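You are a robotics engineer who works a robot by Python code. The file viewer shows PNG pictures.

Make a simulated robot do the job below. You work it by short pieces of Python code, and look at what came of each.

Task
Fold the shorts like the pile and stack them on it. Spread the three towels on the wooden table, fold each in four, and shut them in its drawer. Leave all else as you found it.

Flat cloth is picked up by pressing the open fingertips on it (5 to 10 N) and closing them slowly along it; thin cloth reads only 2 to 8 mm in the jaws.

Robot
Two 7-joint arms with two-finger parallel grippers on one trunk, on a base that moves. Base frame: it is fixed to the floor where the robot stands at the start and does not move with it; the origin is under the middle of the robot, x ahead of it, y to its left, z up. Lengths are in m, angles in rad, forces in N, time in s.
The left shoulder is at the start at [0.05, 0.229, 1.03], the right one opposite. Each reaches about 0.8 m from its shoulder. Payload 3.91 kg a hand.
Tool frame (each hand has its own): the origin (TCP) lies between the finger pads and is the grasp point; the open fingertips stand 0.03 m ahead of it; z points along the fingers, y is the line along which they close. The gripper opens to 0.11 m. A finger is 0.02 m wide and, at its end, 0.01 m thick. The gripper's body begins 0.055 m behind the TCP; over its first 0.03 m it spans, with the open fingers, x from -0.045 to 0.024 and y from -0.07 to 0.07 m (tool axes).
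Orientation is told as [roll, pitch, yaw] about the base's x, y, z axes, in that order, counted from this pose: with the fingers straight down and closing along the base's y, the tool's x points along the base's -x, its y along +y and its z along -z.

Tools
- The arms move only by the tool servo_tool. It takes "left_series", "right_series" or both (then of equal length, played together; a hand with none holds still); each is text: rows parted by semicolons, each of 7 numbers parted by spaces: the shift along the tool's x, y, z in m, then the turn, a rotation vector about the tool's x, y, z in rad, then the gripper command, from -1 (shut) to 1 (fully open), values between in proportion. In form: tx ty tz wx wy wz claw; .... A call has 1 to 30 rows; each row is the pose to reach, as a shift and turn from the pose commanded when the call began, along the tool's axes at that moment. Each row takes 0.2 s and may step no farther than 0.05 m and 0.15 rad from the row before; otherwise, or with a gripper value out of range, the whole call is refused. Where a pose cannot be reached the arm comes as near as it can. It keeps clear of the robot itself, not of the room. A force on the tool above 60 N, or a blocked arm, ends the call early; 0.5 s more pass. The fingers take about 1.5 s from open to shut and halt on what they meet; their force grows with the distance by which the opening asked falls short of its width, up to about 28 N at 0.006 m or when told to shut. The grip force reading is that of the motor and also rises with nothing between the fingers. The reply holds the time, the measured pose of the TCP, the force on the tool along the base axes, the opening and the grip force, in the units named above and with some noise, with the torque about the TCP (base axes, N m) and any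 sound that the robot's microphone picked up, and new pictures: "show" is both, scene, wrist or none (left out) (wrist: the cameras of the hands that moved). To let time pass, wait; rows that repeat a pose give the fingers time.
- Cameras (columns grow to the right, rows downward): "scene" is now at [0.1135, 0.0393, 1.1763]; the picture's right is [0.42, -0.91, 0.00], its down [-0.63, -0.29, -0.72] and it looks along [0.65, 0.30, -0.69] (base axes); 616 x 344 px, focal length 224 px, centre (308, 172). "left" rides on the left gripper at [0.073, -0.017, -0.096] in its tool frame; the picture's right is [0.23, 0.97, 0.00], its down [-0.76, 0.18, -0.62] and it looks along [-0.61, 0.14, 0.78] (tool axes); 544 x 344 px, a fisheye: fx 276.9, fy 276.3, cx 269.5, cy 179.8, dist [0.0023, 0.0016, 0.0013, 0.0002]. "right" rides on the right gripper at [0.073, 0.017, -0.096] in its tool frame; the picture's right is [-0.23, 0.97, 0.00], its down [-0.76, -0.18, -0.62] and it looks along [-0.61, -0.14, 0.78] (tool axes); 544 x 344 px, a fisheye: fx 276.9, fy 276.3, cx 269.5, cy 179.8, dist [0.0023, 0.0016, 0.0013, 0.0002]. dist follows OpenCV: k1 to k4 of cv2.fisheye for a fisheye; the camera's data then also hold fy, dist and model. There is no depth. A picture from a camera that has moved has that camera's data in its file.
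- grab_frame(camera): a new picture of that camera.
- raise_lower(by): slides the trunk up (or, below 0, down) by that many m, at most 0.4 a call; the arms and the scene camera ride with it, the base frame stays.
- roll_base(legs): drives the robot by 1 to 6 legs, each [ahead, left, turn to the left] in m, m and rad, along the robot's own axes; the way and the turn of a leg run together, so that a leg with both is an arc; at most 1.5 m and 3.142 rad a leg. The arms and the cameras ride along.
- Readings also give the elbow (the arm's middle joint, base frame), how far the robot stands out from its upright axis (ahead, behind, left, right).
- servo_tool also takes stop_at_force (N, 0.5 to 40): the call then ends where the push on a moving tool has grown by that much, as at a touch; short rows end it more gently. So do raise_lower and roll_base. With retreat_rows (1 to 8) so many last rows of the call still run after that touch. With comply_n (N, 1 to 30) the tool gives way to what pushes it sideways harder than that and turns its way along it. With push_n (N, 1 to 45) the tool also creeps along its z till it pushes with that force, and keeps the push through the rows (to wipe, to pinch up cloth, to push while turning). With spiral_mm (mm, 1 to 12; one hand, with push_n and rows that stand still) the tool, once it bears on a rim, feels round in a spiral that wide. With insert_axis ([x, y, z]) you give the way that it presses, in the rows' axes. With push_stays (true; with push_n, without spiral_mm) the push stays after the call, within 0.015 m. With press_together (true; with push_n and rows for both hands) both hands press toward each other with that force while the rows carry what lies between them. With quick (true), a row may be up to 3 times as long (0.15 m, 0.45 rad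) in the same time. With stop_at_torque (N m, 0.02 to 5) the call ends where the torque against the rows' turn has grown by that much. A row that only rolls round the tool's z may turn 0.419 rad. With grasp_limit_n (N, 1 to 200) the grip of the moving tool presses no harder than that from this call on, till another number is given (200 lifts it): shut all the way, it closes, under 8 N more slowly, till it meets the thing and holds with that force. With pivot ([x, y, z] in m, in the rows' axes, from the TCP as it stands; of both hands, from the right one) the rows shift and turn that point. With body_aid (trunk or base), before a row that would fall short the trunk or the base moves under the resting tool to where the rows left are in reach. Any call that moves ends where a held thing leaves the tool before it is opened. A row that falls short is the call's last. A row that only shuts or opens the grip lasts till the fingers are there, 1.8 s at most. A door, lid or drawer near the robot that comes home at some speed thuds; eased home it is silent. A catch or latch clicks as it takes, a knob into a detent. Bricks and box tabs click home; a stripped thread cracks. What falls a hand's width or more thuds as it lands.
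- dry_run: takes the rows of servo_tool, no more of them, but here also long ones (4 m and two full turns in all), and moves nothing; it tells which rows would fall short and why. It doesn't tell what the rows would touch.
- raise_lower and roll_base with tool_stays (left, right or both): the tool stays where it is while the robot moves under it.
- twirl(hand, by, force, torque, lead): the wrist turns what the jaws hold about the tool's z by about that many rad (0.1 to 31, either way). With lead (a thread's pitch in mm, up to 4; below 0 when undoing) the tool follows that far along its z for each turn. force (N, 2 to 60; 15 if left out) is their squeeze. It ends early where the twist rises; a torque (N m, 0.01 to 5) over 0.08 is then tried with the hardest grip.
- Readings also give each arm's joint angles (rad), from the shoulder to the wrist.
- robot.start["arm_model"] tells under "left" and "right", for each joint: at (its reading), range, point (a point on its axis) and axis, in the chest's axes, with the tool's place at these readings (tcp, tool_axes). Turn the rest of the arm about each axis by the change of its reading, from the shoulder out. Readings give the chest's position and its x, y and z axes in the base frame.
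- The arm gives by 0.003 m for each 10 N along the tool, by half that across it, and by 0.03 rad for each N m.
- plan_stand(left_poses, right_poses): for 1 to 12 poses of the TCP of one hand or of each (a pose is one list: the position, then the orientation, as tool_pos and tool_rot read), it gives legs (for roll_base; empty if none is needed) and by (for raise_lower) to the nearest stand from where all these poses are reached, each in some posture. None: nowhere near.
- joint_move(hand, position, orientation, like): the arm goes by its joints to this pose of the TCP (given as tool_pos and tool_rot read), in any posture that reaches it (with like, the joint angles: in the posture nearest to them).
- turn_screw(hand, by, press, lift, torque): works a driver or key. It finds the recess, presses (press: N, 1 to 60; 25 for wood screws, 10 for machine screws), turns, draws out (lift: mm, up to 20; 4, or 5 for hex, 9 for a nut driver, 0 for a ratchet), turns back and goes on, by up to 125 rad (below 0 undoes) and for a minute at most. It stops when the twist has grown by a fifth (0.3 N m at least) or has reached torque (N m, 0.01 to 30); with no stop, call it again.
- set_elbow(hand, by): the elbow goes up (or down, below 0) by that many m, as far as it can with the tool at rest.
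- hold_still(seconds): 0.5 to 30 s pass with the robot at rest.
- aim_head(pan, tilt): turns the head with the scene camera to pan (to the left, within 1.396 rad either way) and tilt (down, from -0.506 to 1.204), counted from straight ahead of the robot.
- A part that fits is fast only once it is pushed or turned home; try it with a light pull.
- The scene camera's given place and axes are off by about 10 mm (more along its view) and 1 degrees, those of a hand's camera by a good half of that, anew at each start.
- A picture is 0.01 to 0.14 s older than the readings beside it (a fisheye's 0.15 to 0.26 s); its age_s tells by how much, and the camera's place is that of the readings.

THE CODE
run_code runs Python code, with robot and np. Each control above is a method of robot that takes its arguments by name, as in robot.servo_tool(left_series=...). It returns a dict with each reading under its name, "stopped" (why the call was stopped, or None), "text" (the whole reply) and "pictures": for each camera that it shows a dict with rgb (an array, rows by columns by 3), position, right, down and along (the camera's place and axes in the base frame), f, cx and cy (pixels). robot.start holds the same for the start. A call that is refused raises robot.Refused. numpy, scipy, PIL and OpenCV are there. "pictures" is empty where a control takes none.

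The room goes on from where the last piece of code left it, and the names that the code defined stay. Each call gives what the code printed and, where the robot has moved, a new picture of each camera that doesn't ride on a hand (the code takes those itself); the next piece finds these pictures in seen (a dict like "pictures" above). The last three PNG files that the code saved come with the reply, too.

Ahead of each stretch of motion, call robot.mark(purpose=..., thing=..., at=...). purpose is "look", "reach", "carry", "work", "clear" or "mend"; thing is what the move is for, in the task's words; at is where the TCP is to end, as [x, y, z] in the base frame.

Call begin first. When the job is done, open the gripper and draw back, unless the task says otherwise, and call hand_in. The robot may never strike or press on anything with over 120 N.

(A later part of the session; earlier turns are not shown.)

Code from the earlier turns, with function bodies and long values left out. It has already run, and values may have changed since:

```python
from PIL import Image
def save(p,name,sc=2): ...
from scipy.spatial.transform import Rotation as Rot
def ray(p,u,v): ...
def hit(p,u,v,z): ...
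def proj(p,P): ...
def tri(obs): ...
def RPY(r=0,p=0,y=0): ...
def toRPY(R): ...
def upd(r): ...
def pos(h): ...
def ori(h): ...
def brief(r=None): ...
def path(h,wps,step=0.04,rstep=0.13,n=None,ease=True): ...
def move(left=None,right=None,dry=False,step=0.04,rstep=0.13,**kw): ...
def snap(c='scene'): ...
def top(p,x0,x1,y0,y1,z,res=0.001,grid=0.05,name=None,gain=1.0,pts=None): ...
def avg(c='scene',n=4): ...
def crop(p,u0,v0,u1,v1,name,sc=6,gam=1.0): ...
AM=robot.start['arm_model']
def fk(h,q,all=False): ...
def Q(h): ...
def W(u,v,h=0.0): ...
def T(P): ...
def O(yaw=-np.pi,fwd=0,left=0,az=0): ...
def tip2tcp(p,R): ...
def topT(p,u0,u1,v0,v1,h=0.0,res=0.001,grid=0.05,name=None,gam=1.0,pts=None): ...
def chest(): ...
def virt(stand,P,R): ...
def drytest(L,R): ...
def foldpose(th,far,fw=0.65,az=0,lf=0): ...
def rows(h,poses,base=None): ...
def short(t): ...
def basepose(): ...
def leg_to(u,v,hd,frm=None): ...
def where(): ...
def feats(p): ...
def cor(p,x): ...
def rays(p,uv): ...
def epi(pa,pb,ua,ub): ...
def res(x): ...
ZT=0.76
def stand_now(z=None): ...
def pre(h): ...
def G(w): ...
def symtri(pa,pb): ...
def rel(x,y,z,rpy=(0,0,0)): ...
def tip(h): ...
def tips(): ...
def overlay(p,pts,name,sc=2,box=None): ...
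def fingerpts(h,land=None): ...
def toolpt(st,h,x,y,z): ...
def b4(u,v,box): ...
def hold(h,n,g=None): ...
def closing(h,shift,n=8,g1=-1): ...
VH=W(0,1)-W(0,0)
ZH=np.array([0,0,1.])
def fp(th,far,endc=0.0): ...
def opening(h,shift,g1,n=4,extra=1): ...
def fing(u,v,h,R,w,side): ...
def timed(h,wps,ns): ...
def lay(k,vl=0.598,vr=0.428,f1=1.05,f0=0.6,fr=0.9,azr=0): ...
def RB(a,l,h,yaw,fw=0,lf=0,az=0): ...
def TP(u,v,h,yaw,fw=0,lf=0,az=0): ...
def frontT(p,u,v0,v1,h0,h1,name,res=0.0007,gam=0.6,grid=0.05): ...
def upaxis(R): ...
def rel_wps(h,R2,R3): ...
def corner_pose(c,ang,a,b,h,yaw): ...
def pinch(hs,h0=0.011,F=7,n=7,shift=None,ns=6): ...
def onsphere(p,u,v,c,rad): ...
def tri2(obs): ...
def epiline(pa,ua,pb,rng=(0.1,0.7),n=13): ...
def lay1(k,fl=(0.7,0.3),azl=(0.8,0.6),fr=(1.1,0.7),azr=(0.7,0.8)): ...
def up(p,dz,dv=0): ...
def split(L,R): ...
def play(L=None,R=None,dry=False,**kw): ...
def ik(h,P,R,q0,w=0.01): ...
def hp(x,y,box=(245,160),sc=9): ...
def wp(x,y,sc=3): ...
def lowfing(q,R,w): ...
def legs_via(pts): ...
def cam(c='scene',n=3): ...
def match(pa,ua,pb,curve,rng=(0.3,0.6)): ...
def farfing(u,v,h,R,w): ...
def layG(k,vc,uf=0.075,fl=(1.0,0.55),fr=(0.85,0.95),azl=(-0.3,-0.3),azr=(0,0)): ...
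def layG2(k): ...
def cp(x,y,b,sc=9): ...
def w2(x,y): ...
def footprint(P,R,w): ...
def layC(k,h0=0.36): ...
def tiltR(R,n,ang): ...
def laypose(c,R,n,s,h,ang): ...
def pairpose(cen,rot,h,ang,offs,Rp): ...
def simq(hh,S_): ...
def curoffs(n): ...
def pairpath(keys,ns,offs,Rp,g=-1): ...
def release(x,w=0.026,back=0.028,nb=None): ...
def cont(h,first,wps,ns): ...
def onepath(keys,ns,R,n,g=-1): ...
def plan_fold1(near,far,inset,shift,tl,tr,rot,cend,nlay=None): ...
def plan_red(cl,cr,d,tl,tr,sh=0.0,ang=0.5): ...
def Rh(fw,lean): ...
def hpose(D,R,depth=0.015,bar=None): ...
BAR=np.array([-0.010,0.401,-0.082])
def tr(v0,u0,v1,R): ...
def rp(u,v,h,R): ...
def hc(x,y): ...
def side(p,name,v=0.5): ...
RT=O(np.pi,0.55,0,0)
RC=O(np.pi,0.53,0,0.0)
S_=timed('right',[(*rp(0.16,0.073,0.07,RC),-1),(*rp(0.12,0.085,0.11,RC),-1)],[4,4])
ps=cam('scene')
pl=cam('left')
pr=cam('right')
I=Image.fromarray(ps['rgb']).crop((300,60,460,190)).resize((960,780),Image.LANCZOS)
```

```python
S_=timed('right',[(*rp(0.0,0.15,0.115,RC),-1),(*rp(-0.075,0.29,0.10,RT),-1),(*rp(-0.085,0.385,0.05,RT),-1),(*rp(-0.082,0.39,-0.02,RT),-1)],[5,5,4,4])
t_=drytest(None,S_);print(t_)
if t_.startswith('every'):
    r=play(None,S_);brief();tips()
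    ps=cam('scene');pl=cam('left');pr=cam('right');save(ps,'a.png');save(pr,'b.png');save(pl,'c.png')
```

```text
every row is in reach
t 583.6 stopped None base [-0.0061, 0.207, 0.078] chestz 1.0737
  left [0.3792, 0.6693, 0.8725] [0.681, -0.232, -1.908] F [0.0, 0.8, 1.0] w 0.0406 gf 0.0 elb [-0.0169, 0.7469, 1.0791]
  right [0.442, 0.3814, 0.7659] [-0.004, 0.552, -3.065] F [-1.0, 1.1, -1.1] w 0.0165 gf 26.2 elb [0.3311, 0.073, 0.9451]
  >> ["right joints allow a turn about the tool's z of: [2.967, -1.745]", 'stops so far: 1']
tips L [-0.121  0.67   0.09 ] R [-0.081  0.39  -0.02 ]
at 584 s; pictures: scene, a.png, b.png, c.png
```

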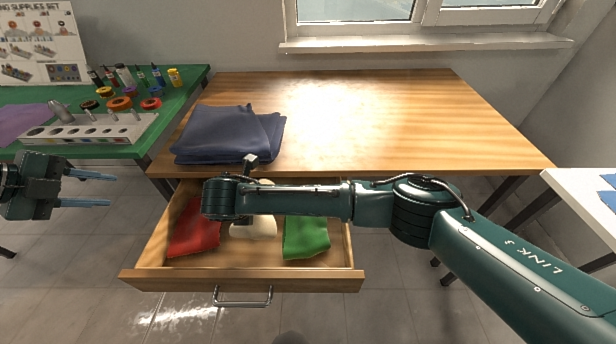

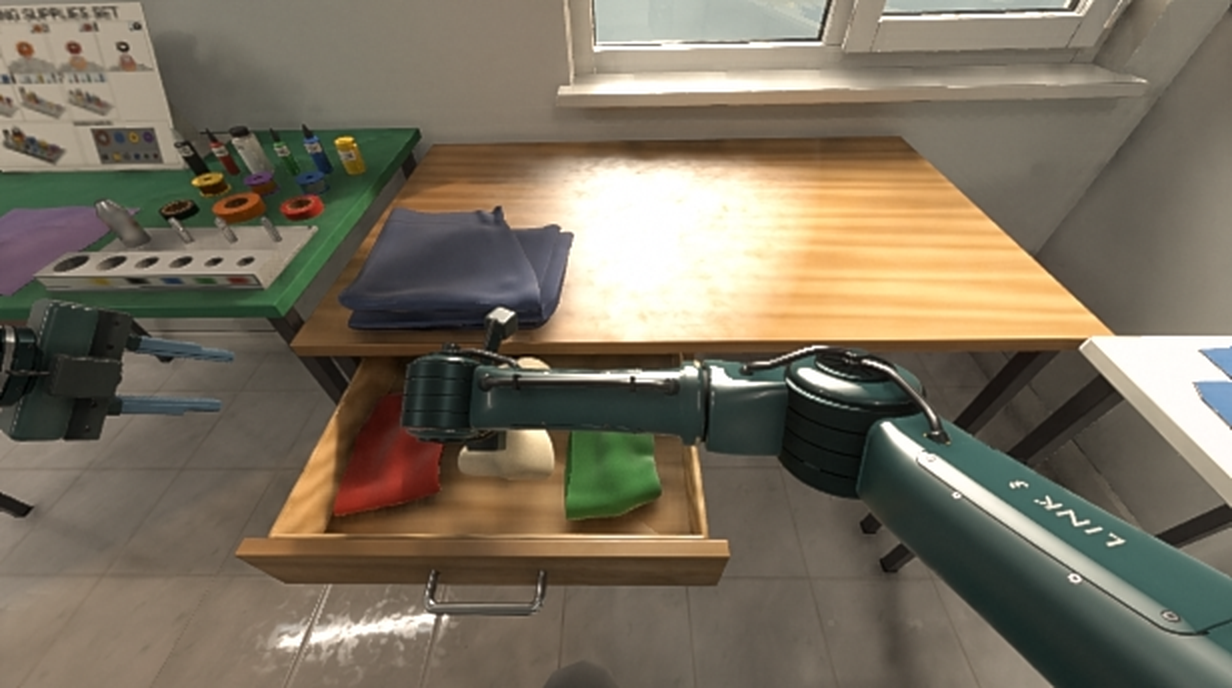

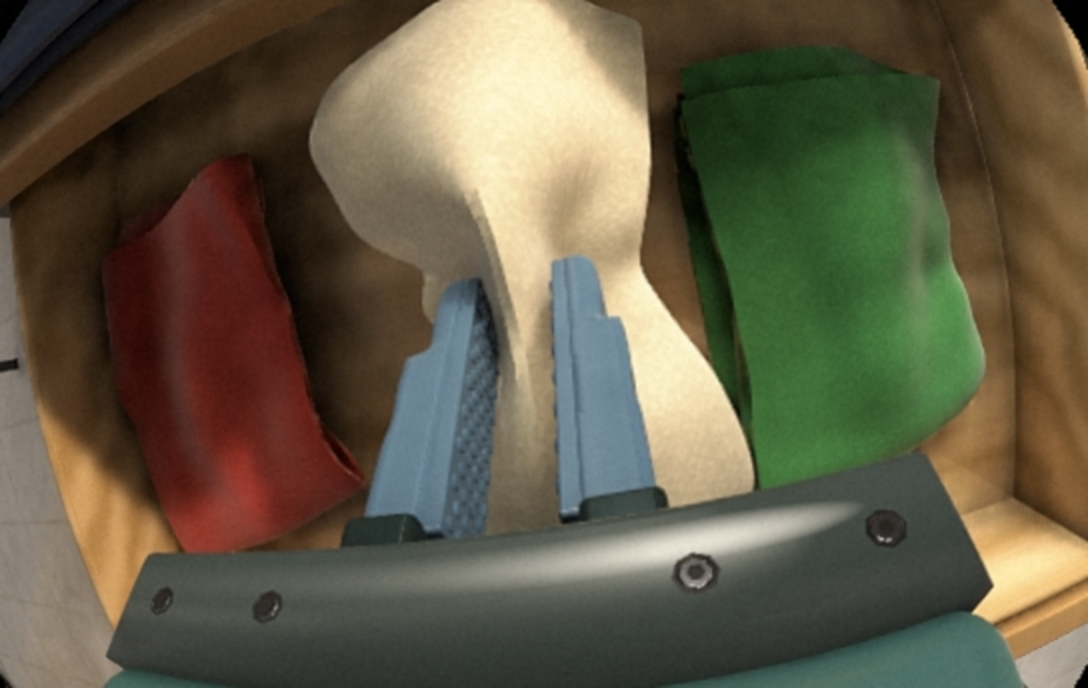

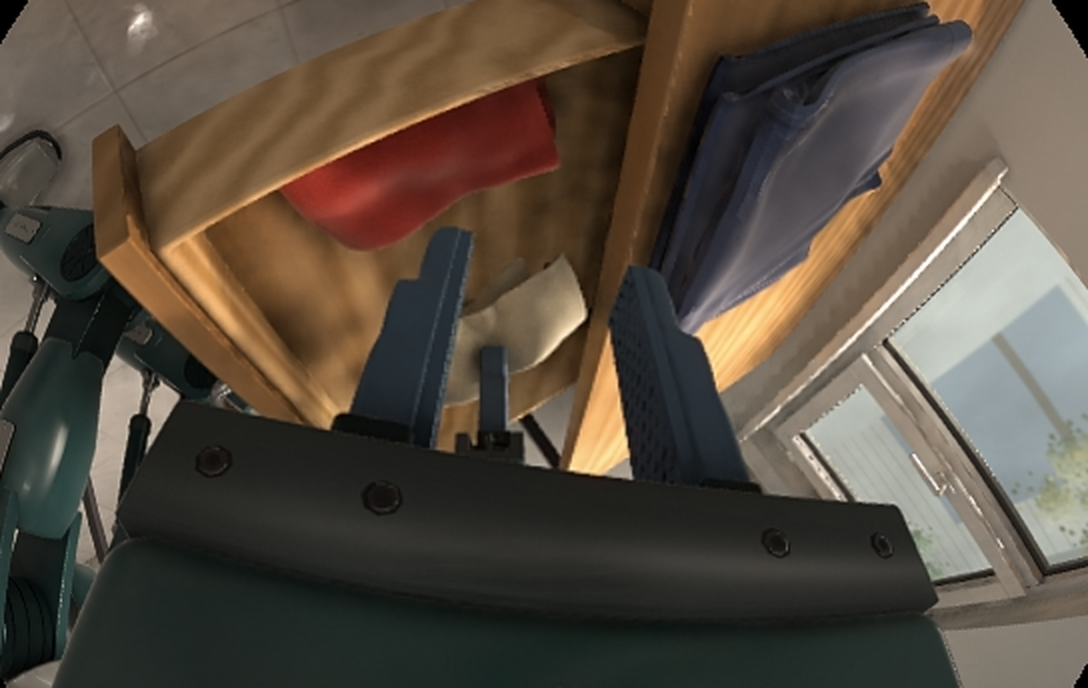

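```python
S_=timed('right',[(*rp(-0.08,0.396,-0.05,RT),-1),(*rp(-0.088,0.382,-0.072,RT),-1),(*rp(-0.098,0.394,-0.087,RT),-1)],[3,3,4])
t_=drytest(None,S_);print(t_)
if t_.startswith('every'):
    r=play(None,S_);brief();tips()
    ps=cam('scene');pl=cam('left');pr=cam('right');save(ps,'a.png');save(pr,'b.png');save(pl,'c.png')
```

```text
every row is in reach
t 586.3 stopped None base [-0.0061, 0.207, 0.078] chestz 1.0737
  left [0.3791, 0.6693, 0.8725] [0.681, -0.232, -1.908] F [0.1, 0.9, 1.0] w 0.0406 gf 0.1 elb [-0.0169, 0.7469, 1.0791]
  right [0.4245, 0.3833, 0.6991] [-0.002, 0.553, -3.066] F [-0.7, 0.2, 1.4] w 0.0165 gf 25.8 elb [0.312, 0.08, 0.9151]
  >> ["right joints allow a turn about the tool's z of: [2.618, -1.745]", 'stops so far: 1']
tips L [-0.121  0.67   0.09 ] R [-0.098  0.394 -0.086]
at 586 s; pictures: scene, a.png, b.png, c.png
```

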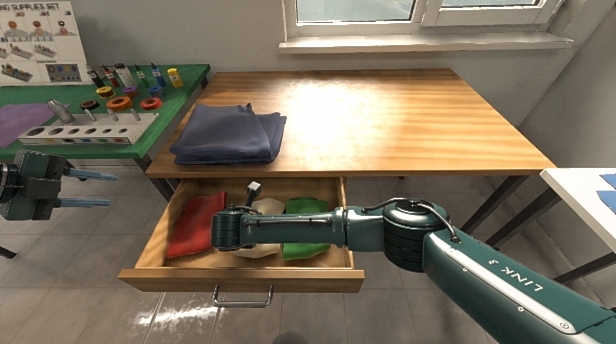

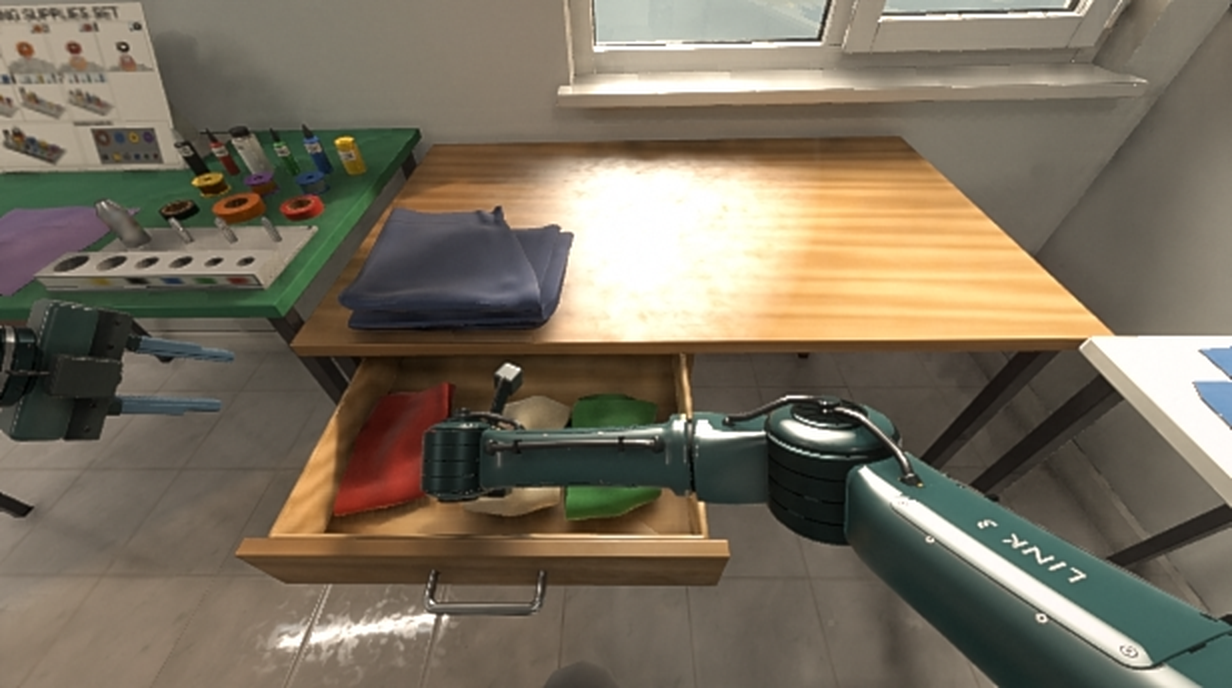

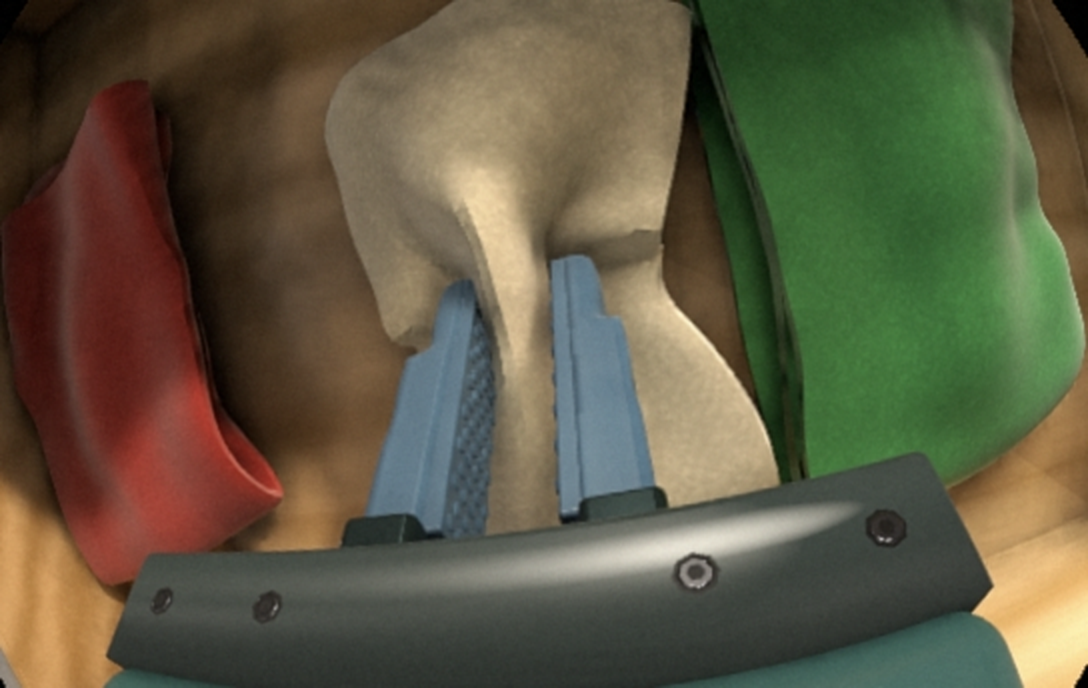

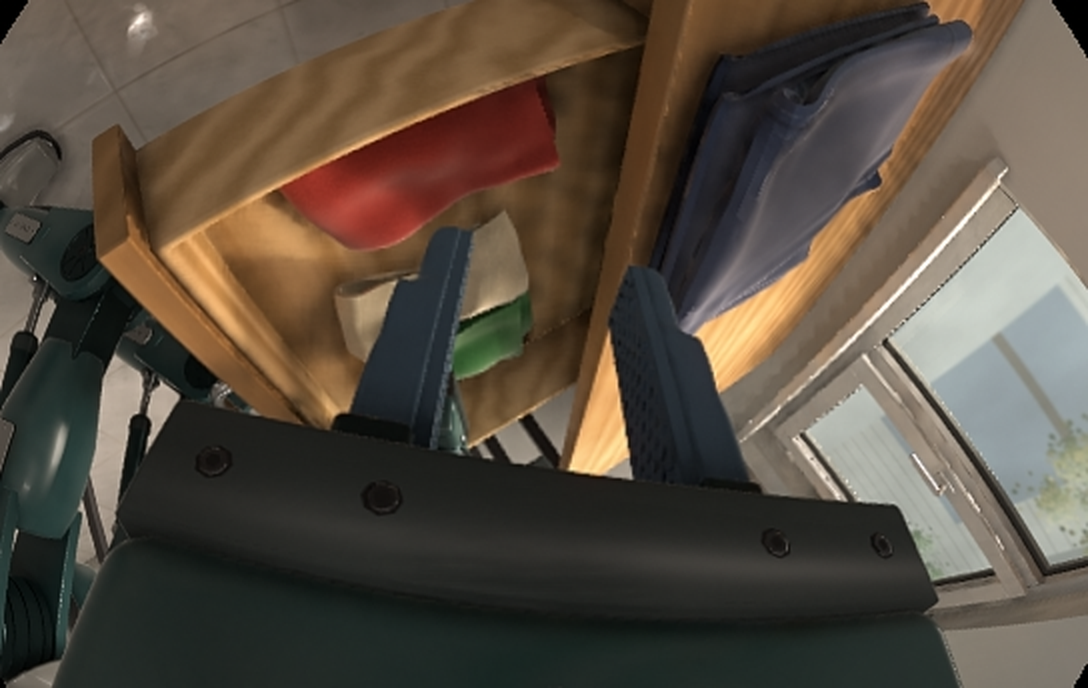

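```python
p0=pos('right');R0=ori('right')
ws=np.linspace(0.017,0.073,9)[1:]
S_=[(p0+VH*0.021*max(0,(i+0.5)/8),R0,G(w)) for i,w in enumerate(ws)]+[(p0+VH*0.021,R0,G(0.073))]
t_=drytest(None,S_);print(t_)
if t_.startswith('every'):
    robot.mark(purpose='work',thing='cream towel (smooth it in the drawer)',at=list(map(float,p0+VH*0.021)))
    r=play(None,S_,push_n=7);brief();tips()
    pr=cam('right');save(pr,'b.png')
    tt=tip('right')
    robot.mark(purpose='clear',thing='cream towel',at=list(map(float,rp(-0.10,0.39,0.02,RT)[0])))
    S_=timed('right',[(*rp(tt[0]-0.003,tt[1],-0.05,RT),G(0.073)),(*rp(-0.10,0.39,0.02,RT),G(0.073))],[3,3])
    print(drytest(None,S_))
    r=play(None,S_);brief();tips()
    pl=cam('left');pr=cam('right');save(pr,'a.png');save(pl,'c.png')
```

```text
right hand would fall short: row 1, 2, 3, 4, 5, 6, 7, 8, 9 (row 1: joint 7 at its end (1 is at the shoulder); short by 0.001 m and 1.484 rad; another posture of the arm reaches the last pose; with body_aid the robot looks for a place from which the rows are in reach)
at 586 s; pictures: scene
```

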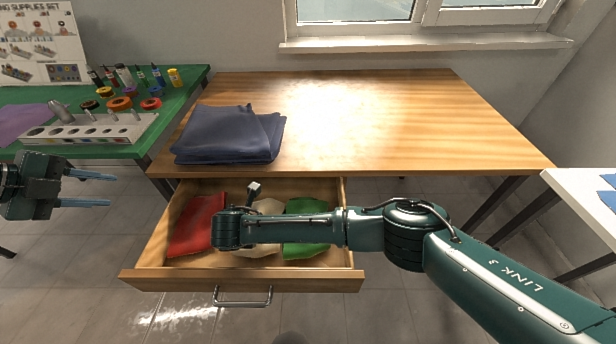

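```python
R0=np.diag([-1.,1.,-1.])
tips()
assert np.allclose(tip('right'),[-0.098,0.394,-0.086],atol=0.002) and Rot.from_matrix(ori('right').T@RT).magnitude()<0.02
pA_=pos('right');RA_=ori('right')
wl_=np.linspace(0.017,0.073,9)[1:]
S_=[(pA_+VH*0.021*max(0,(i+0.5)/8),RA_,G(w)) for i,w in enumerate(wl_)]+[(pA_+VH*0.021,RA_,G(0.073))]
t_=drytest(None,S_);print(t_)
if t_.startswith('every'):
    robot.mark(purpose='work',thing='cream towel (smooth it in the drawer)',at=list(map(float,pA_+VH*0.021)))
    r=play(None,S_,push_n=7);brief();tips()
    pr=cam('right');save(pr,'b.png')
    tt=tip('right')
    robot.mark(purpose='clear',thing='cream towel',at=list(map(float,rp(-0.10,0.39,0.02,RT)[0])))
    S_=timed('right',[(*rp(tt[0]-0.003,tt[1],-0.05,RT),G(0.073)),(*rp(-0.10,0.39,0.02,RT),G(0.073))],[3,3])
    t_=drytest(None,S_);print(t_)
    if t_.startswith('every'):
        r=play(None,S_);brief();tips()
    pl=cam('left');pr=cam('right');save(pr,'a.png');save(pl,'c.png')
```

```text
tips L [-0.121  0.67   0.09 ] R [-0.098  0.394 -0.086]
every row is in reach
t 588.4 stopped None base [-0.0061, 0.207, 0.078] chestz 1.0736
  left [0.3792, 0.6693, 0.8725] [0.681, -0.232, -1.908] F [0.0, 0.9, 0.9] w 0.0406 gf 0.1 elb [-0.0169, 0.7469, 1.0791]
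  right [0.4224, 0.4046, 0.699] [0.0, 0.548, -3.065] F [-1.4, 0.9, -0.8] w 0.0733 gf 0.1 elb [0.303, 0.1019, 0.917]
  >> ["right joints allow a turn about the tool's z of: [2.443, -1.745]", 'stops so far: 1']
tips L [-0.121  0.67   0.09 ] R [-0.099  0.415 -0.087]
every row is in reach
t 590.2 stopped None base [-0.0061, 0.207, 0.078] chestz 1.0736
  left [0.3792, 0.6694, 0.8724] [0.681, -0.232, -1.908] F [-0.1, 0.8, 1.1] w 0.0406 gf 0.1 elb [-0.0169, 0.7469, 1.0791]
  right [0.423, 0.3795, 0.8052] [0.0, 0.55, -3.063] F [-1.4, 1.2, -0.9] w 0.0733 gf 0.0 elb [0.3359, 0.0711, 0.9552]
  >> ["right joints allow a turn about the tool's z of: [2.793, -1.745]", 'stops so far: 1']
tips L [-0.121  0.67   0.09 ] R [-0.1   0.39  0.02]
at 590 s; pictures: scene, b.png, a.png, c.png
```

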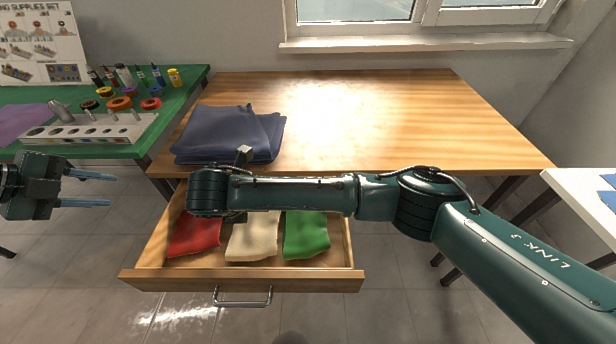

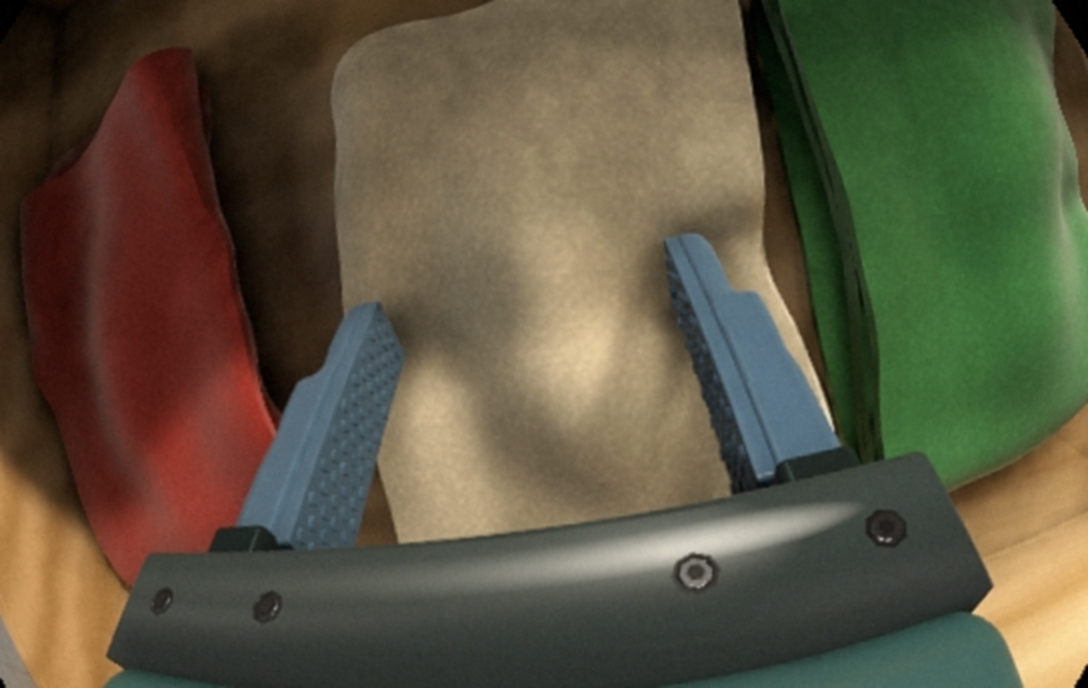

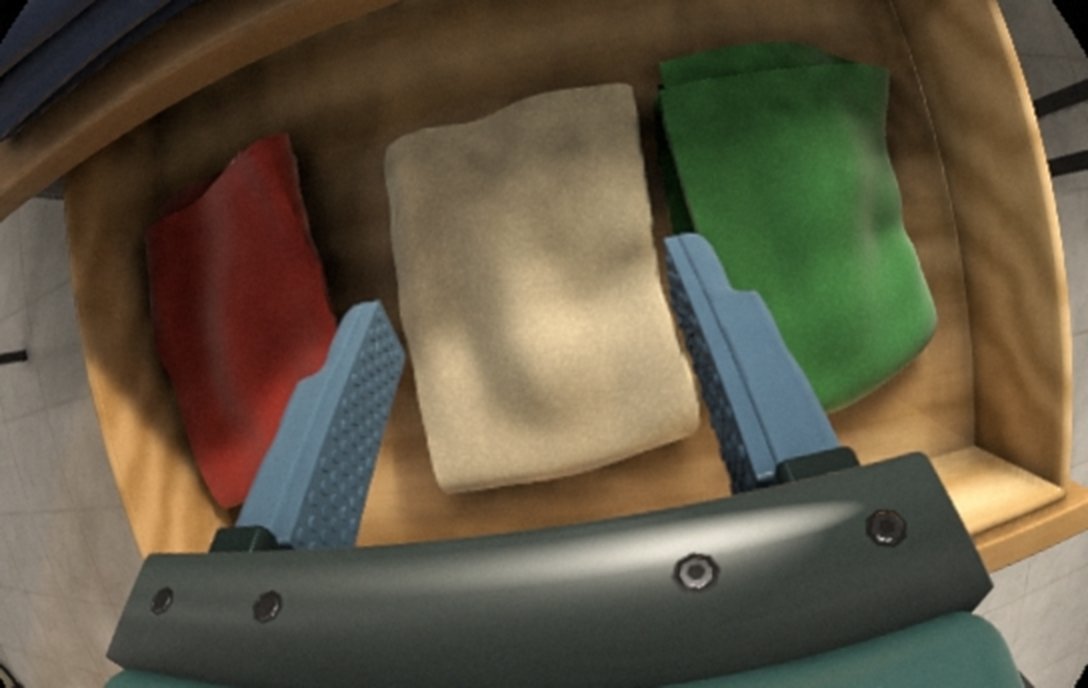

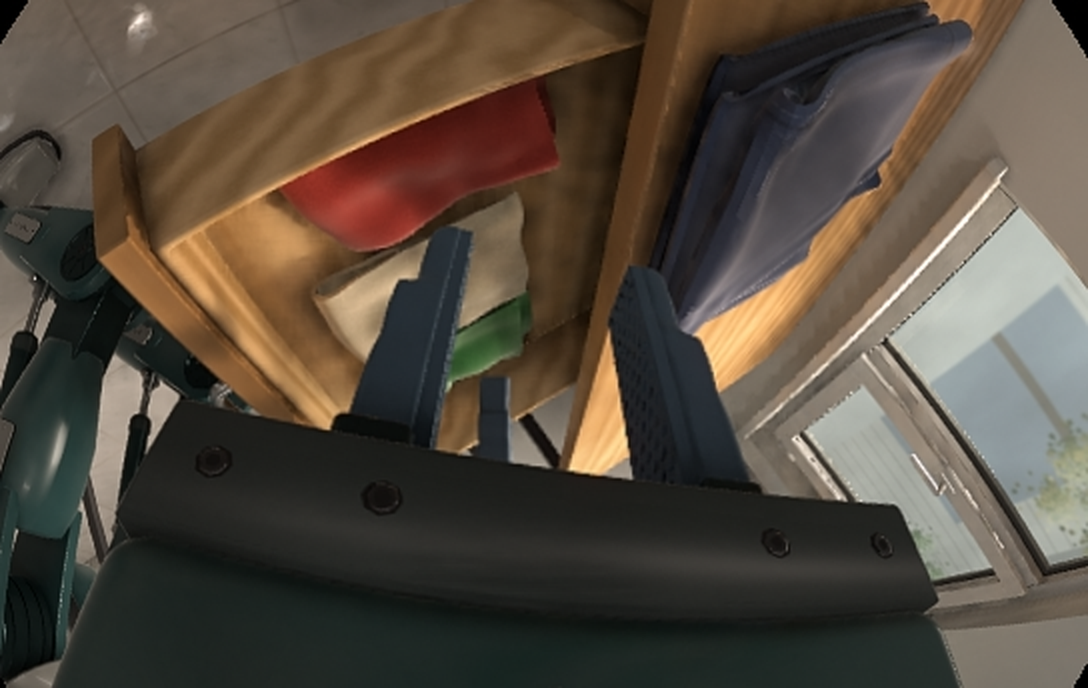

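```python
ps=cam('scene')
overlay(ps,[(W(*(BAR-[0.28,0,0])),'red'),(W(*(BAR-[0.28,0.05,0])),'yellow'),(W(*(BAR-[0.28,-0.05,0])),'yellow')],'a.png',sc=6,box=(150,240,350,330))
print(Q('left'),Q('right'))
for fw in (0.6,0.75,0.9,1.05):
  for lean in (0.0,0.2,0.35,0.5):
    RH_=Rh(fw,lean)
    pg,_=hpose(0.28,RH_)
    S_=timed('left',[(pg-0.03*RH_[:,2]+ZH*0.10+VH*0.08,RH_,G(0.045)),(pg-0.045*RH_[:,2],RH_,G(0.04)),(pg,RH_,G(0.033)),(hpose(0,RH_)[0],RH_,-1)],[9,5,3,12])
    print(fw,lean,drytest(S_,None)[:230])
```

```text
[ 1.339  1.698 -1.548  1.862  2.021 -0.782 -1.981] [ 1.166 -0.15  -1.518  1.468  0.609 -1.639 -1.585]
0.6 0.0 left hand would fall short: row 4, 5, 6, 7, 8, 9, 10, 11, 12, 13, 14, 15, 16, 17, 18, 19, 20, 21, 22, 26, 27, 28, 29 (row 4: joint 4 at its end (1 is at the shoulder); short by 0.005 m and 0.0 rad; the last pose is in reach with t
0.6 0.2 left hand would fall short: row 5, 6, 7, 8, 9, 10, 11, 12, 13, 14, 15, 16, 17, 18, 19, 20, 21, 26, 27, 28, 29 (row 5: joint 4 at its end (1 is at the shoulder); short by 0.018 m and 0.017 rad; the last pose is in reach with the tr
0.6 0.35 left hand would fall short: row 6, 7, 8, 9, 10, 11, 12, 13, 14, 15, 16, 17, 18, 19, 27, 28, 29 (row 6: joint 4 at its end (1 is at the shoulder); short by 0.028 m and 0.017 rad; the last pose is in reach with the trunk moved by -0
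0.6 0.5 left hand would fall short: row 7, 8, 9, 10, 11, 12, 13, 14, 15 (row 7: joint 4 at its end (1 is at the shoulder); short by 0.026 m and 0.017 rad; another posture of the arm reaches the last pose; with body_aid the robot looks for
0.75 0.0 left hand would fall short: row 4, 5, 6, 7, 8, 9, 10, 11, 12, 13, 14, 15, 16, 17, 18, 19, 20, 21, 22, 23, 27, 28, 29 (row 4: joint 4 at its end (1 is at the shoulder); short by 0.009 m and 0.017 rad; the last pose is in reach with
0.75 0.2 left hand would fall short: row 5, 6, 7, 8, 9, 10, 11, 12, 13, 14, 15, 16, 17, 18, 19, 20, 21, 28, 29 (row 5: joint 4 at its end (1 is at the shoulder); short by 0.023 m and 0.035 rad; the last pose is in reach with the trunk move
0.75 0.35 left hand would fall short: row 5, 6, 7, 8, 9, 10, 11, 12, 13, 14, 15, 16, 17, 18, 19, 28, 29 (row 5: joint 4 at its end (1 is at the shoulder); short by 0.005 m and 0.0 rad; the last pose is in reach with the trunk moved by 0.05 
0.75 0.5 left hand would fall short: row 6, 7, 8, 9, 10, 11, 12, 13, 14 (row 6: joint 4 at its end (1 is at the shoulder); short by 0.005 m and 0.0 rad; another posture of the arm reaches the last pose; with body_aid the robot looks for a 
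0.9 0.0 left hand would fall short: row 4, 5, 6, 7, 8, 9, 10, 11, 12, 13, 14, 15, 16, 17, 18, 19, 20, 21, 22, 28, 29 (row 4: joint 4 at its end (1 is at the shoulder); short by 0.012 m and 0.017 rad; the last pose is in reach with the tru
0.9 0.2 left hand would fall short: row 5, 6, 7, 8, 9, 10, 11, 12, 13, 14, 15, 16, 17, 18, 19, 20, 29 (row 5: joint 4 at its end (1 is at the shoulder); short by 0.026 m and 0.035 rad; the last pose is in reach with the trunk moved by 0.0
0.9 0.35 left hand would fall short: row 5, 6, 7, 8, 9, 10, 11, 12, 13, 14, 15, 16, 17, 29 (row 5: joint 4 at its end (1 is at the shoulder); short by 0.006 m and 0.0 rad; the last pose is in reach with the trunk moved by 0.05 m; with body
0.9 0.5 left hand would fall short: row 6, 7, 8, 9, 10, 11, 12, 15, 16, 17 (row 6: joint 4 at its end (1 is at the shoulder); short by 0.004 m and 0.0 rad; another posture of the arm reaches the last pose; with body_aid the robot looks fo
1.05 0.0 left hand would fall short: row 4, 5, 6, 7, 8, 9, 10, 11, 12, 13, 14, 15, 16, 17, 18, 19, 20, 21 (row 4: joint 4 at its end (1 is at the shoulder); short by 0.013 m and 0.017 rad; another posture of the arm reaches the last pose; 
1.05 0.2 left hand would fall short: row 5, 6, 7, 8, 9, 10, 11, 12, 13, 14, 15, 16, 17, 18, 19 (row 5: joint 4 at its end (1 is at the shoulder); short by 0.027 m and 0.052 rad; another posture of the arm reaches the last pose; with body_a
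1.05 0.35 left hand would fall short: row 5, 6, 7, 8, 9, 10, 11, 12, 13, 14, 15, 16, 17, 18, 19 (row 5: joint 4 at its end (1 is at the shoulder); short by 0.005 m and 0.0 rad; another posture of the arm reaches the last pose; with body_aid
1.05 0.5 left hand would fall short: row 7, 8, 14, 15, 16, 17, 18, 19, 20, 21, 22, 23, 24, 25, 26, 27, 28, 29 (row 7: joint 4 at its end (1 is at the shoulder); short by 0.018 m and 0.035 rad; another posture of the arm reaches the last po
at 590 s; pictures: scene, a.png
```

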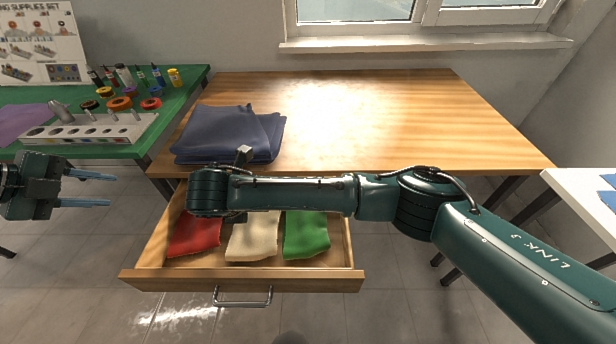

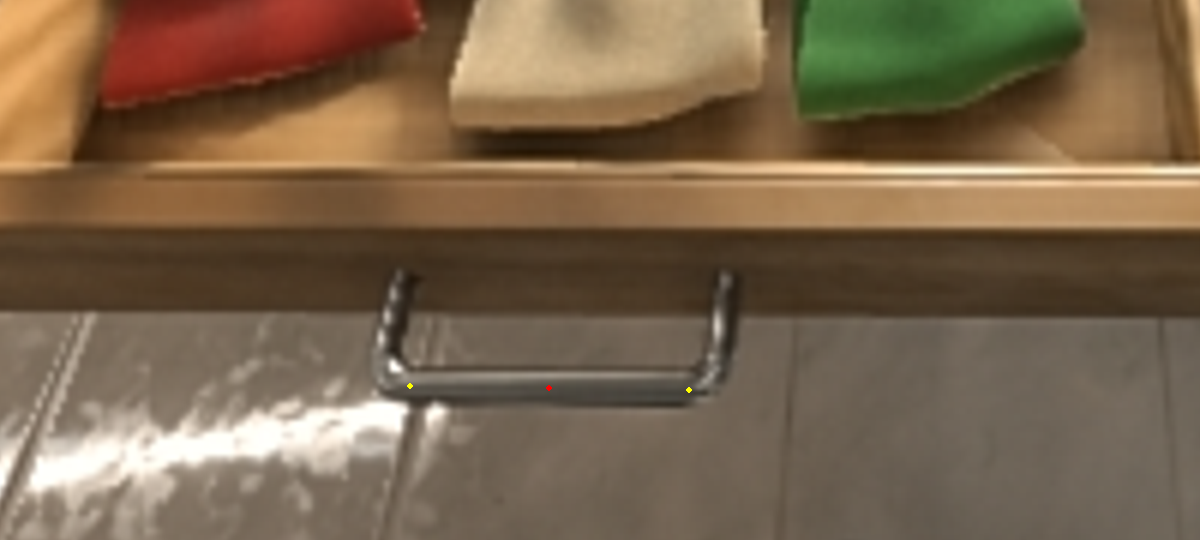

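```python
print(np.array(AM['left']['range']).round(2).tolist())
print('panel at posts',T(hit(ps,150+400/6,240+271/6,ZT-0.082)),T(hit(ps,150+727/6,240+272/6,ZT-0.082)))
c_,Rc_=chest()
def shw(h,q):
    return q[3]
for fw in (0.75,0.9,1.05,1.2,1.35):
  for lean in (0.3,0.45,0.6,0.7):
    RH_=Rh(fw,lean)
    pg,_=hpose(0.28,RH_)
    q=Q('left');o=[]
    for P_ in [pg-0.045*RH_[:,2]+VH*0.2,pg-0.045*RH_[:,2],pg,hpose(0.14,RH_)[0],hpose(0,RH_)[0]]:
        q,e=ik('left',P_,RH_,q);o.append((round(float(e),3),round(float(q[3]),2)))
    S_=timed('left',[(pg-0.06*RH_[:,2]+ZH*0.04+VH*0.24,RH_,G(0.045)),(pg-0.045*RH_[:,2],RH_,G(0.04)),(pg,RH_,G(0.033)),(hpose(0,RH_)[0],RH_,-1)],[9,7,3,10])
    print(fw,lean,o,drytest(S_,None)[:170])
```

```text
[[-1.15, 2.97], [-0.4, 2.57], [-2.57, 2.57], [0.03, 2.51], [-2.86, 2.86], [-2.01, 2.01], [-3.0, 3.0]]
panel at posts [-0.253  0.464 -0.082] [-0.252  0.341 -0.082]
0.75 0.3 [(0.0, 2.25), (0.0, 2.51), (0.0, 2.37), (0.007, 2.1), (0.017, 1.63)] left hand would fall short: row 13, 14, 15, 16, 24, 25, 26, 27, 28, 29 (row 13: joint 4 at its end (1 is at the shoulder); short by 0.011 m and 0.0 rad; the last pose is 
0.75 0.45 [(0.0, 2.13), (0.0, 2.46), (0.0, 2.34), (0.0, 2.06), (0.0, 1.61)] left hand would fall short: row 29 (row 29: the arm would meet the other arm; short by 0.031 m and 0.0 rad; another posture of the arm reaches the last pose; with body_ai
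0.75 0.6 [(0.0, 1.99), (0.0, 2.38), (0.0, 2.28), (0.0, 2.0), (0.0, 1.52)] left hand would fall short: row 13, 14, 15, 16, 17, 18, 19, 20, 21, 22, 23, 24, 25, 26 (row 13: joint 3, 7 at its end (1 is at the shoulder); short by 0.013 m and 0.0 rad
0.75 0.7 [(0.006, 1.91), (0.0, 2.32), (0.0, 2.23), (0.0, 1.94), (0.0, 1.45)] left hand would fall short: row 13, 14, 15, 16, 17, 18, 19, 20, 21, 22, 23, 24, 25, 26, 27, 28, 29 (row 13: joint 3, 7 at its end (1 is at the shoulder); short by 0.021 m
0.9 0.3 [(0.0, 2.19), (0.0, 2.43), (0.0, 2.32), (0.0, 2.09), (0.0, 1.67)] left hand would fall short: row 12, 13, 14, 15, 16, 17, 18, 19, 20, 21, 22, 23, 29 (row 12: joint 3, 7 at its end (1 is at the shoulder); short by 0.046 m and 0.0 rad; th
0.9 0.45 [(0.006, 2.08), (0.129, 2.51), (0.164, 2.51), (0.0, 2.05), (0.0, 1.62)] left hand would fall short: row 12, 13, 14, 15, 16, 17, 18, 19, 20, 21, 22, 23, 24, 25, 26, 27, 28, 29 (row 12: joint 2, 3 at its end (1 is at the shoulder); short by 0.0
0.9 0.6 [(0.0, 1.94), (0.118, 2.49), (0.157, 2.49), (0.0, 1.98), (0.0, 1.54)] left hand would fall short: row 12, 13, 14, 15, 16, 17, 18, 19, 20, 21, 22, 23, 24, 25, 26, 27, 28, 29 (row 12: joint 2, 3 at its end (1 is at the shoulder); short by 0.0
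0.9 0.7 [(0.0, 1.85), (0.115, 2.43), (0.154, 2.44), (0.0, 1.92), (0.0, 1.47)] left hand would fall short: row 13, 14, 15, 16, 17, 18, 19, 20, 21, 22, 23, 24, 25, 26, 27, 28, 29 (row 13: joint 2, 3 at its end (1 is at the shoulder); short by 0.05 m 
1.05 0.3 [(0.0, 2.1), (0.0, 2.33), (0.0, 2.24), (0.0, 2.05), (0.0, 1.66)] left hand would fall short: row 9, 10, 11, 12, 13, 14, 15, 16, 17, 18, 19, 20, 21, 22, 23, 24, 25, 26, 27, 28, 29 (row 9: joint 2, 7 at its end (1 is at the shoulder); sh
1.05 0.45 [(0.025, 2.03), (0.142, 2.51), (0.0, 2.21), (0.0, 2.01), (0.0, 1.61)] left hand would fall short: row 9, 10, 11, 12, 13, 14, 15, 16, 17, 18, 19, 20, 21, 22, 23, 24, 25, 26, 27, 28, 29 (row 9: joint 2, 7 at its end (1 is at the shoulder); sh
1.05 0.6 [(0.016, 1.9), (0.131, 2.46), (0.166, 2.46), (0.0, 1.95), (0.0, 1.52)] left hand would fall short: row 10, 11, 12, 13, 14, 15, 16, 17, 18, 19, 20, 21, 22, 23, 24, 25, 26, 27, 28, 29 (row 10: joint 2, 7 at its end (1 is at the shoulder); shor
1.05 0.7 [(0.012, 1.8), (0.126, 2.4), (0.163, 2.42), (0.0, 1.89), (0.0, 1.45)] left hand would fall short: row 12, 13, 14, 15, 16, 17, 18, 19, 20, 21, 22, 23, 24, 25, 26, 27, 28, 29 (row 12: joint 2, 7 at its end (1 is at the shoulder); short by 0.0
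1.2 0.3 [(0.0, 1.99), (0.0, 2.21), (0.0, 2.14), (0.0, 1.98), (0.0, 1.61)] left hand would fall short: row 7, 8, 9, 10, 11, 12, 13, 14, 15, 16, 17, 18, 19, 20, 21, 22, 23, 24, 25, 26, 27, 28, 29 (row 7: joint 2, 7 at its end (1 is at the shoulde
1.2 0.45 [(0.0, 1.9), (0.0, 2.19), (0.0, 2.13), (0.0, 1.95), (0.0, 1.56)] left hand would fall short: row 7, 8, 9, 10, 11, 12, 13, 14, 15, 16, 17, 18, 19, 20, 21, 22, 23, 24, 25, 26, 27, 28, 29 (row 7: joint 2, 7 at its end (1 is at the shoulde
1.2 0.6 [(0.053, 1.89), (0.146, 2.41), (0.176, 2.43), (0.0, 1.89), (0.0, 1.48)] left hand would fall short: row 8, 9, 10, 11, 12, 13, 14, 15, 16, 17, 18, 19, 20, 21, 22, 23, 24, 25, 26, 27, 28, 29 (row 8: joint 2, 7 at its end (1 is at the shoulder);
1.2 0.7 [(0.05, 1.8), (0.141, 2.36), (0.173, 2.4), (0.0, 1.84), (0.0, 1.42)] left hand would fall short: row 8, 9, 10, 11, 12, 13, 14, 15, 16, 17, 18, 19, 20, 21, 22, 23, 24, 25, 26, 27, 28, 29 (row 8: joint 2, 7 at its end (1 is at the shoulder);
1.35 0.3 [(0.0, 1.87), (0.0, 2.08), (0.0, 2.04), (0.0, 1.89), (0.0, 1.54)] left hand would fall short: row 6, 7, 8, 9, 10, 11, 12, 13, 14, 15, 16, 17, 18, 19, 20, 21, 22, 23, 24, 25, 26, 27, 28, 29 (row 6: joint 2, 7 at its end (1 is at the shou
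1.35 0.45 [(0.0, 1.78), (0.0, 2.06), (0.0, 2.03), (0.0, 1.86), (0.0, 1.49)] left hand would fall short: row 6, 7, 8, 9, 10, 11, 12, 13, 14, 15, 16, 17, 18, 19, 20, 21, 22, 23, 24, 25, 26, 27, 28, 29 (row 6: joint 2, 7 at its end (1 is at the shou
1.35 0.6 [(0.0, 1.68), (0.0, 2.03), (0.0, 2.0), (0.0, 1.81), (0.0, 1.42)] left hand would fall short: row 7, 8, 9, 10, 11, 12, 13, 14, 15, 16, 17, 18, 19, 20, 21, 22, 23, 24, 25, 26, 27, 28, 29 (row 7: joint 2, 7 at its end (1 is at the shoulde
1.35 0.7 [(0.089, 1.8), (0.158, 2.35), (0.184, 2.37), (0.0, 1.77), (0.0, 1.35)] left hand would fall short: row 7, 8, 9, 10, 11, 12, 13, 14, 15, 16, 17, 18, 19, 20, 21, 22, 23, 24, 25, 26, 27, 28, 29 (row 7: joint 2, 7 at its end (1 is at the shoulde
at 590 s; pictures: scene
```

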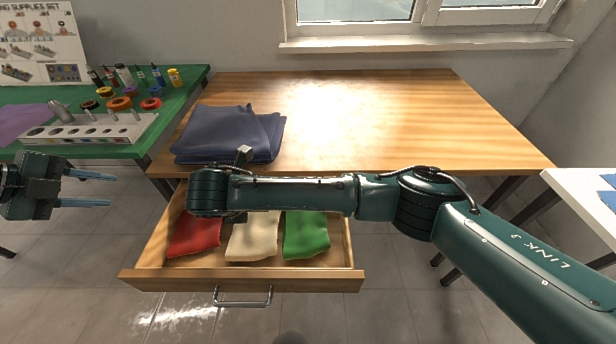

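```python
for fw in (0.55,0.7,0.85,1.0):
  for az_ in (0,0.3,0.5):
   for v_ in (0.29,0.22):
    R_=O(np.pi,fw,0,az_)
    S_=timed('right',[(*rp(-0.22,(0.39+v_)/2,0.02,O(np.pi,(0.55+fw)/2,0,az_/2)),G(0.04)),(*rp(-0.285,v_,-0.03,R_),G(0.015)),(*rp(-0.275,v_,-0.07,R_),G(0.012)),(*rp(0.028,v_,-0.07,R_),G(0.012))],[5,5,3,12])
    q=Q('right');o=[]
    for i in (4,9,12,18,24):
        q,e=ik('right',S_[i][0],S_[i][1],q);o.append((round(float(e),3),round(float(q[3]),2)))
    print(fw,az_,v_,o,drytest(None,S_)[:190])
```

```text
0.55 0 0.29 [(0.0, 1.95), (0.0, 2.15), (0.0, 2.05), (0.0, 1.88), (0.0, 1.15)] right hand would fall short: row 9, 10, 11 (row 9: the arm would meet the robot's body; short by 0.007 m and 0.0 rad; another posture of the arm reaches the last pose; with body_aid the robo
0.55 0 0.22 [(0.0, 2.07), (0.0, 2.35), (0.0, 2.24), (0.0, 2.06), (0.0, 1.34)] right hand would fall short: row 9, 10, 11, 12 (row 9: the arm would meet the robot's body; short by 0.009 m and 0.0 rad; another posture of the arm reaches the last pose; with body_aid the 
0.55 0.3 0.29 [(0.0, 2.01), (0.0, 2.24), (0.0, 2.14), (0.0, 1.96), (0.0, 1.23)] right hand would fall short: row 10 (row 10: the arm would meet the robot's body; short by 0.012 m and 0.017 rad; another posture of the arm reaches the last pose; with body_aid the robot lo
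0.55 0.3 0.22 [(0.0, 2.12), (0.0, 2.43), (0.0, 2.31), (0.0, 2.12), (0.0, 1.39)] right hand would fall short: row 10 (row 10: the arm would meet the robot's body; short by 0.013 m and 0.017 rad; another posture of the arm reaches the last pose; with body_aid the robot lo
0.55 0.5 0.29 [(0.0, 2.04), (0.0, 2.29), (0.0, 2.19), (0.0, 1.99), (0.0, 1.24)] every row is in reach
0.55 0.5 0.22 [(0.0, 2.15), (0.0, 2.46), (0.0, 2.34), (0.0, 2.13), (0.0, 1.38)] every row is in reach
0.7 0 0.29 [(0.0, 1.97), (0.0, 2.14), (0.0, 2.04), (0.0, 1.89), (0.0, 1.23)] right hand would fall short: row 8, 9, 10, 11, 12, 13, 14, 15 (row 8: the arm would meet the robot's body; short by 0.021 m and 0.017 rad; another posture of the arm reaches the last pose; w
0.7 0 0.22 [(0.0, 2.08), (0.0, 2.34), (0.0, 2.23), (0.0, 2.07), (0.0, 1.42)] right hand would fall short: row 8, 9, 10, 11, 12, 13, 14, 15 (row 8: the arm would meet the robot's body; short by 0.025 m and 0.017 rad; another posture of the arm reaches the last pose; w
0.7 0.3 0.29 [(0.0, 2.03), (0.0, 2.26), (0.0, 2.15), (0.0, 1.99), (0.0, 1.33)] right hand would fall short: row 8, 9, 10, 11, 12, 13, 14, 15 (row 8: the arm would meet the robot's body; short by 0.016 m and 0.017 rad; another posture of the arm reaches the last pose; w
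0.7 0.3 0.22 [(0.0, 2.14), (0.0, 2.43), (0.0, 2.31), (0.0, 2.15), (0.0, 1.48)] right hand would fall short: row 8, 9, 10, 11, 12, 13, 14, 15 (row 8: the arm would meet the robot's body; short by 0.02 m and 0.017 rad; another posture of the arm reaches the last pose; wi
0.7 0.5 0.29 [(0.0, 2.07), (0.0, 2.31), (0.0, 2.2), (0.0, 2.03), (0.0, 1.34)] right hand would fall short: row 8, 9, 10, 11, 12, 13, 14 (row 8: the arm would meet the robot's body; short by 0.007 m and 0.017 rad; another posture of the arm reaches the last pose; with 
0.7 0.5 0.22 [(0.0, 2.18), (0.0, 2.47), (0.0, 2.35), (0.0, 2.16), (0.0, 1.47)] right hand would fall short: row 8, 9, 10, 11, 12, 13, 14 (row 8: the arm would meet the robot's body; short by 0.009 m and 0.017 rad; another posture of the arm reaches the last pose; with 
0.85 0 0.29 [(0.0, 1.97), (0.0, 2.1), (0.0, 2.0), (0.0, 1.88), (0.0, 1.28)] right hand would fall short: row 7, 8, 9, 10, 11, 12, 13, 14, 15, 16 (row 7: the arm would meet the robot's body; short by 0.017 m and 0.017 rad; another posture of the arm reaches the last 
0.85 0 0.22 [(0.0, 2.09), (0.0, 2.3), (0.0, 2.19), (0.0, 2.06), (0.0, 1.46)] right hand would fall short: row 7, 8, 9, 10, 11, 12, 13, 14, 15, 16 (row 7: the arm would meet the robot's body; short by 0.02 m and 0.017 rad; another posture of the arm reaches the last p
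0.85 0.3 0.29 [(0.0, 2.04), (0.0, 2.24), (0.0, 2.13), (0.0, 2.0), (0.0, 1.38)] right hand would fall short: row 7, 8, 9, 10, 11, 12, 13, 14, 15, 16 (row 7: the arm would meet the robot's body; short by 0.014 m and 0.017 rad; another posture of the arm reaches the last 
0.85 0.3 0.22 [(0.0, 2.16), (0.0, 2.41), (0.0, 2.28), (0.0, 2.14), (0.0, 1.52)] right hand would fall short: row 7, 8, 9, 10, 11, 12, 13, 14, 15, 16 (row 7: the arm would meet the robot's body; short by 0.017 m and 0.017 rad; another posture of the arm reaches the last 
0.85 0.5 0.29 [(0.0, 2.08), (0.0, 2.31), (0.0, 2.19), (0.0, 2.04), (0.0, 1.4)] right hand would fall short: row 7, 8, 9, 10, 11, 12, 13, 14, 15 (row 7: the arm would meet the robot's body; short by 0.008 m and 0.017 rad; another posture of the arm reaches the last pose
0.85 0.5 0.22 [(0.0, 2.19), (0.0, 2.46), (0.0, 2.32), (0.0, 2.17), (0.0, 1.52)] right hand would fall short: row 7, 8, 9, 10, 11, 12, 13, 14, 15 (row 7: the arm would meet the robot's body; short by 0.009 m and 0.017 rad; another posture of the arm reaches the last pose
1.0 0 0.29 [(0.0, 1.98), (0.0, 2.05), (0.0, 1.94), (0.0, 1.84), (0.0, 1.28)] right hand would fall short: row 6, 7, 8, 9, 10, 11, 12, 13, 14, 15, 16, 17 (row 6: the arm would meet the robot's body; short by 0.007 m and 0.017 rad; another posture of the arm reaches th
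1.0 0 0.22 [(0.0, 2.09), (0.0, 2.24), (0.0, 2.12), (0.0, 2.02), (0.0, 1.47)] right hand would fall short: row 6, 7, 8, 9, 10, 11, 12, 13, 14, 15, 16, 17, 18 (row 6: the arm would meet the robot's body; short by 0.008 m and 0.017 rad; another posture of the arm reache
1.0 0.3 0.29 [(0.0, 2.05), (0.0, 2.2), (0.0, 2.08), (0.0, 1.97), (0.0, 1.4)] right hand would fall short: row 6, 7, 8, 9, 10, 11, 12, 13, 14, 15, 16, 17 (row 6: the arm would meet the robot's body; short by 0.004 m and 0.017 rad; another posture of the arm reaches th
1.0 0.3 0.22 [(0.0, 2.17), (0.0, 2.36), (0.0, 2.23), (0.0, 2.11), (0.0, 1.54)] right hand would fall short: row 6, 7, 8, 9, 10, 11, 12, 13, 14, 15, 16, 17 (row 6: the arm would meet the robot's body; short by 0.006 m and 0.017 rad; another posture of the arm reaches th
1.0 0.5 0.29 [(0.0, 2.1), (0.0, 2.27), (0.0, 2.15), (0.0, 2.02), (0.0, 1.42)] right hand would fall short: row 7, 8, 9, 10, 11, 12, 13, 14, 15, 16, 17 (row 7: the arm would meet the robot's body; short by 0.024 m and 0.07 rad; another posture of the arm reaches the la
1.0 0.5 0.22 [(0.0, 2.21), (0.0, 2.41), (0.0, 2.27), (0.0, 2.14), (0.0, 1.53)] right hand would fall short: row 7, 8, 9, 10, 11, 12, 13, 14, 15, 16, 17 (row 7: the arm would meet the robot's body; short by 0.03 m and 0.07 rad; another posture of the arm reaches the las
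at 590 s; pictures: scene
```

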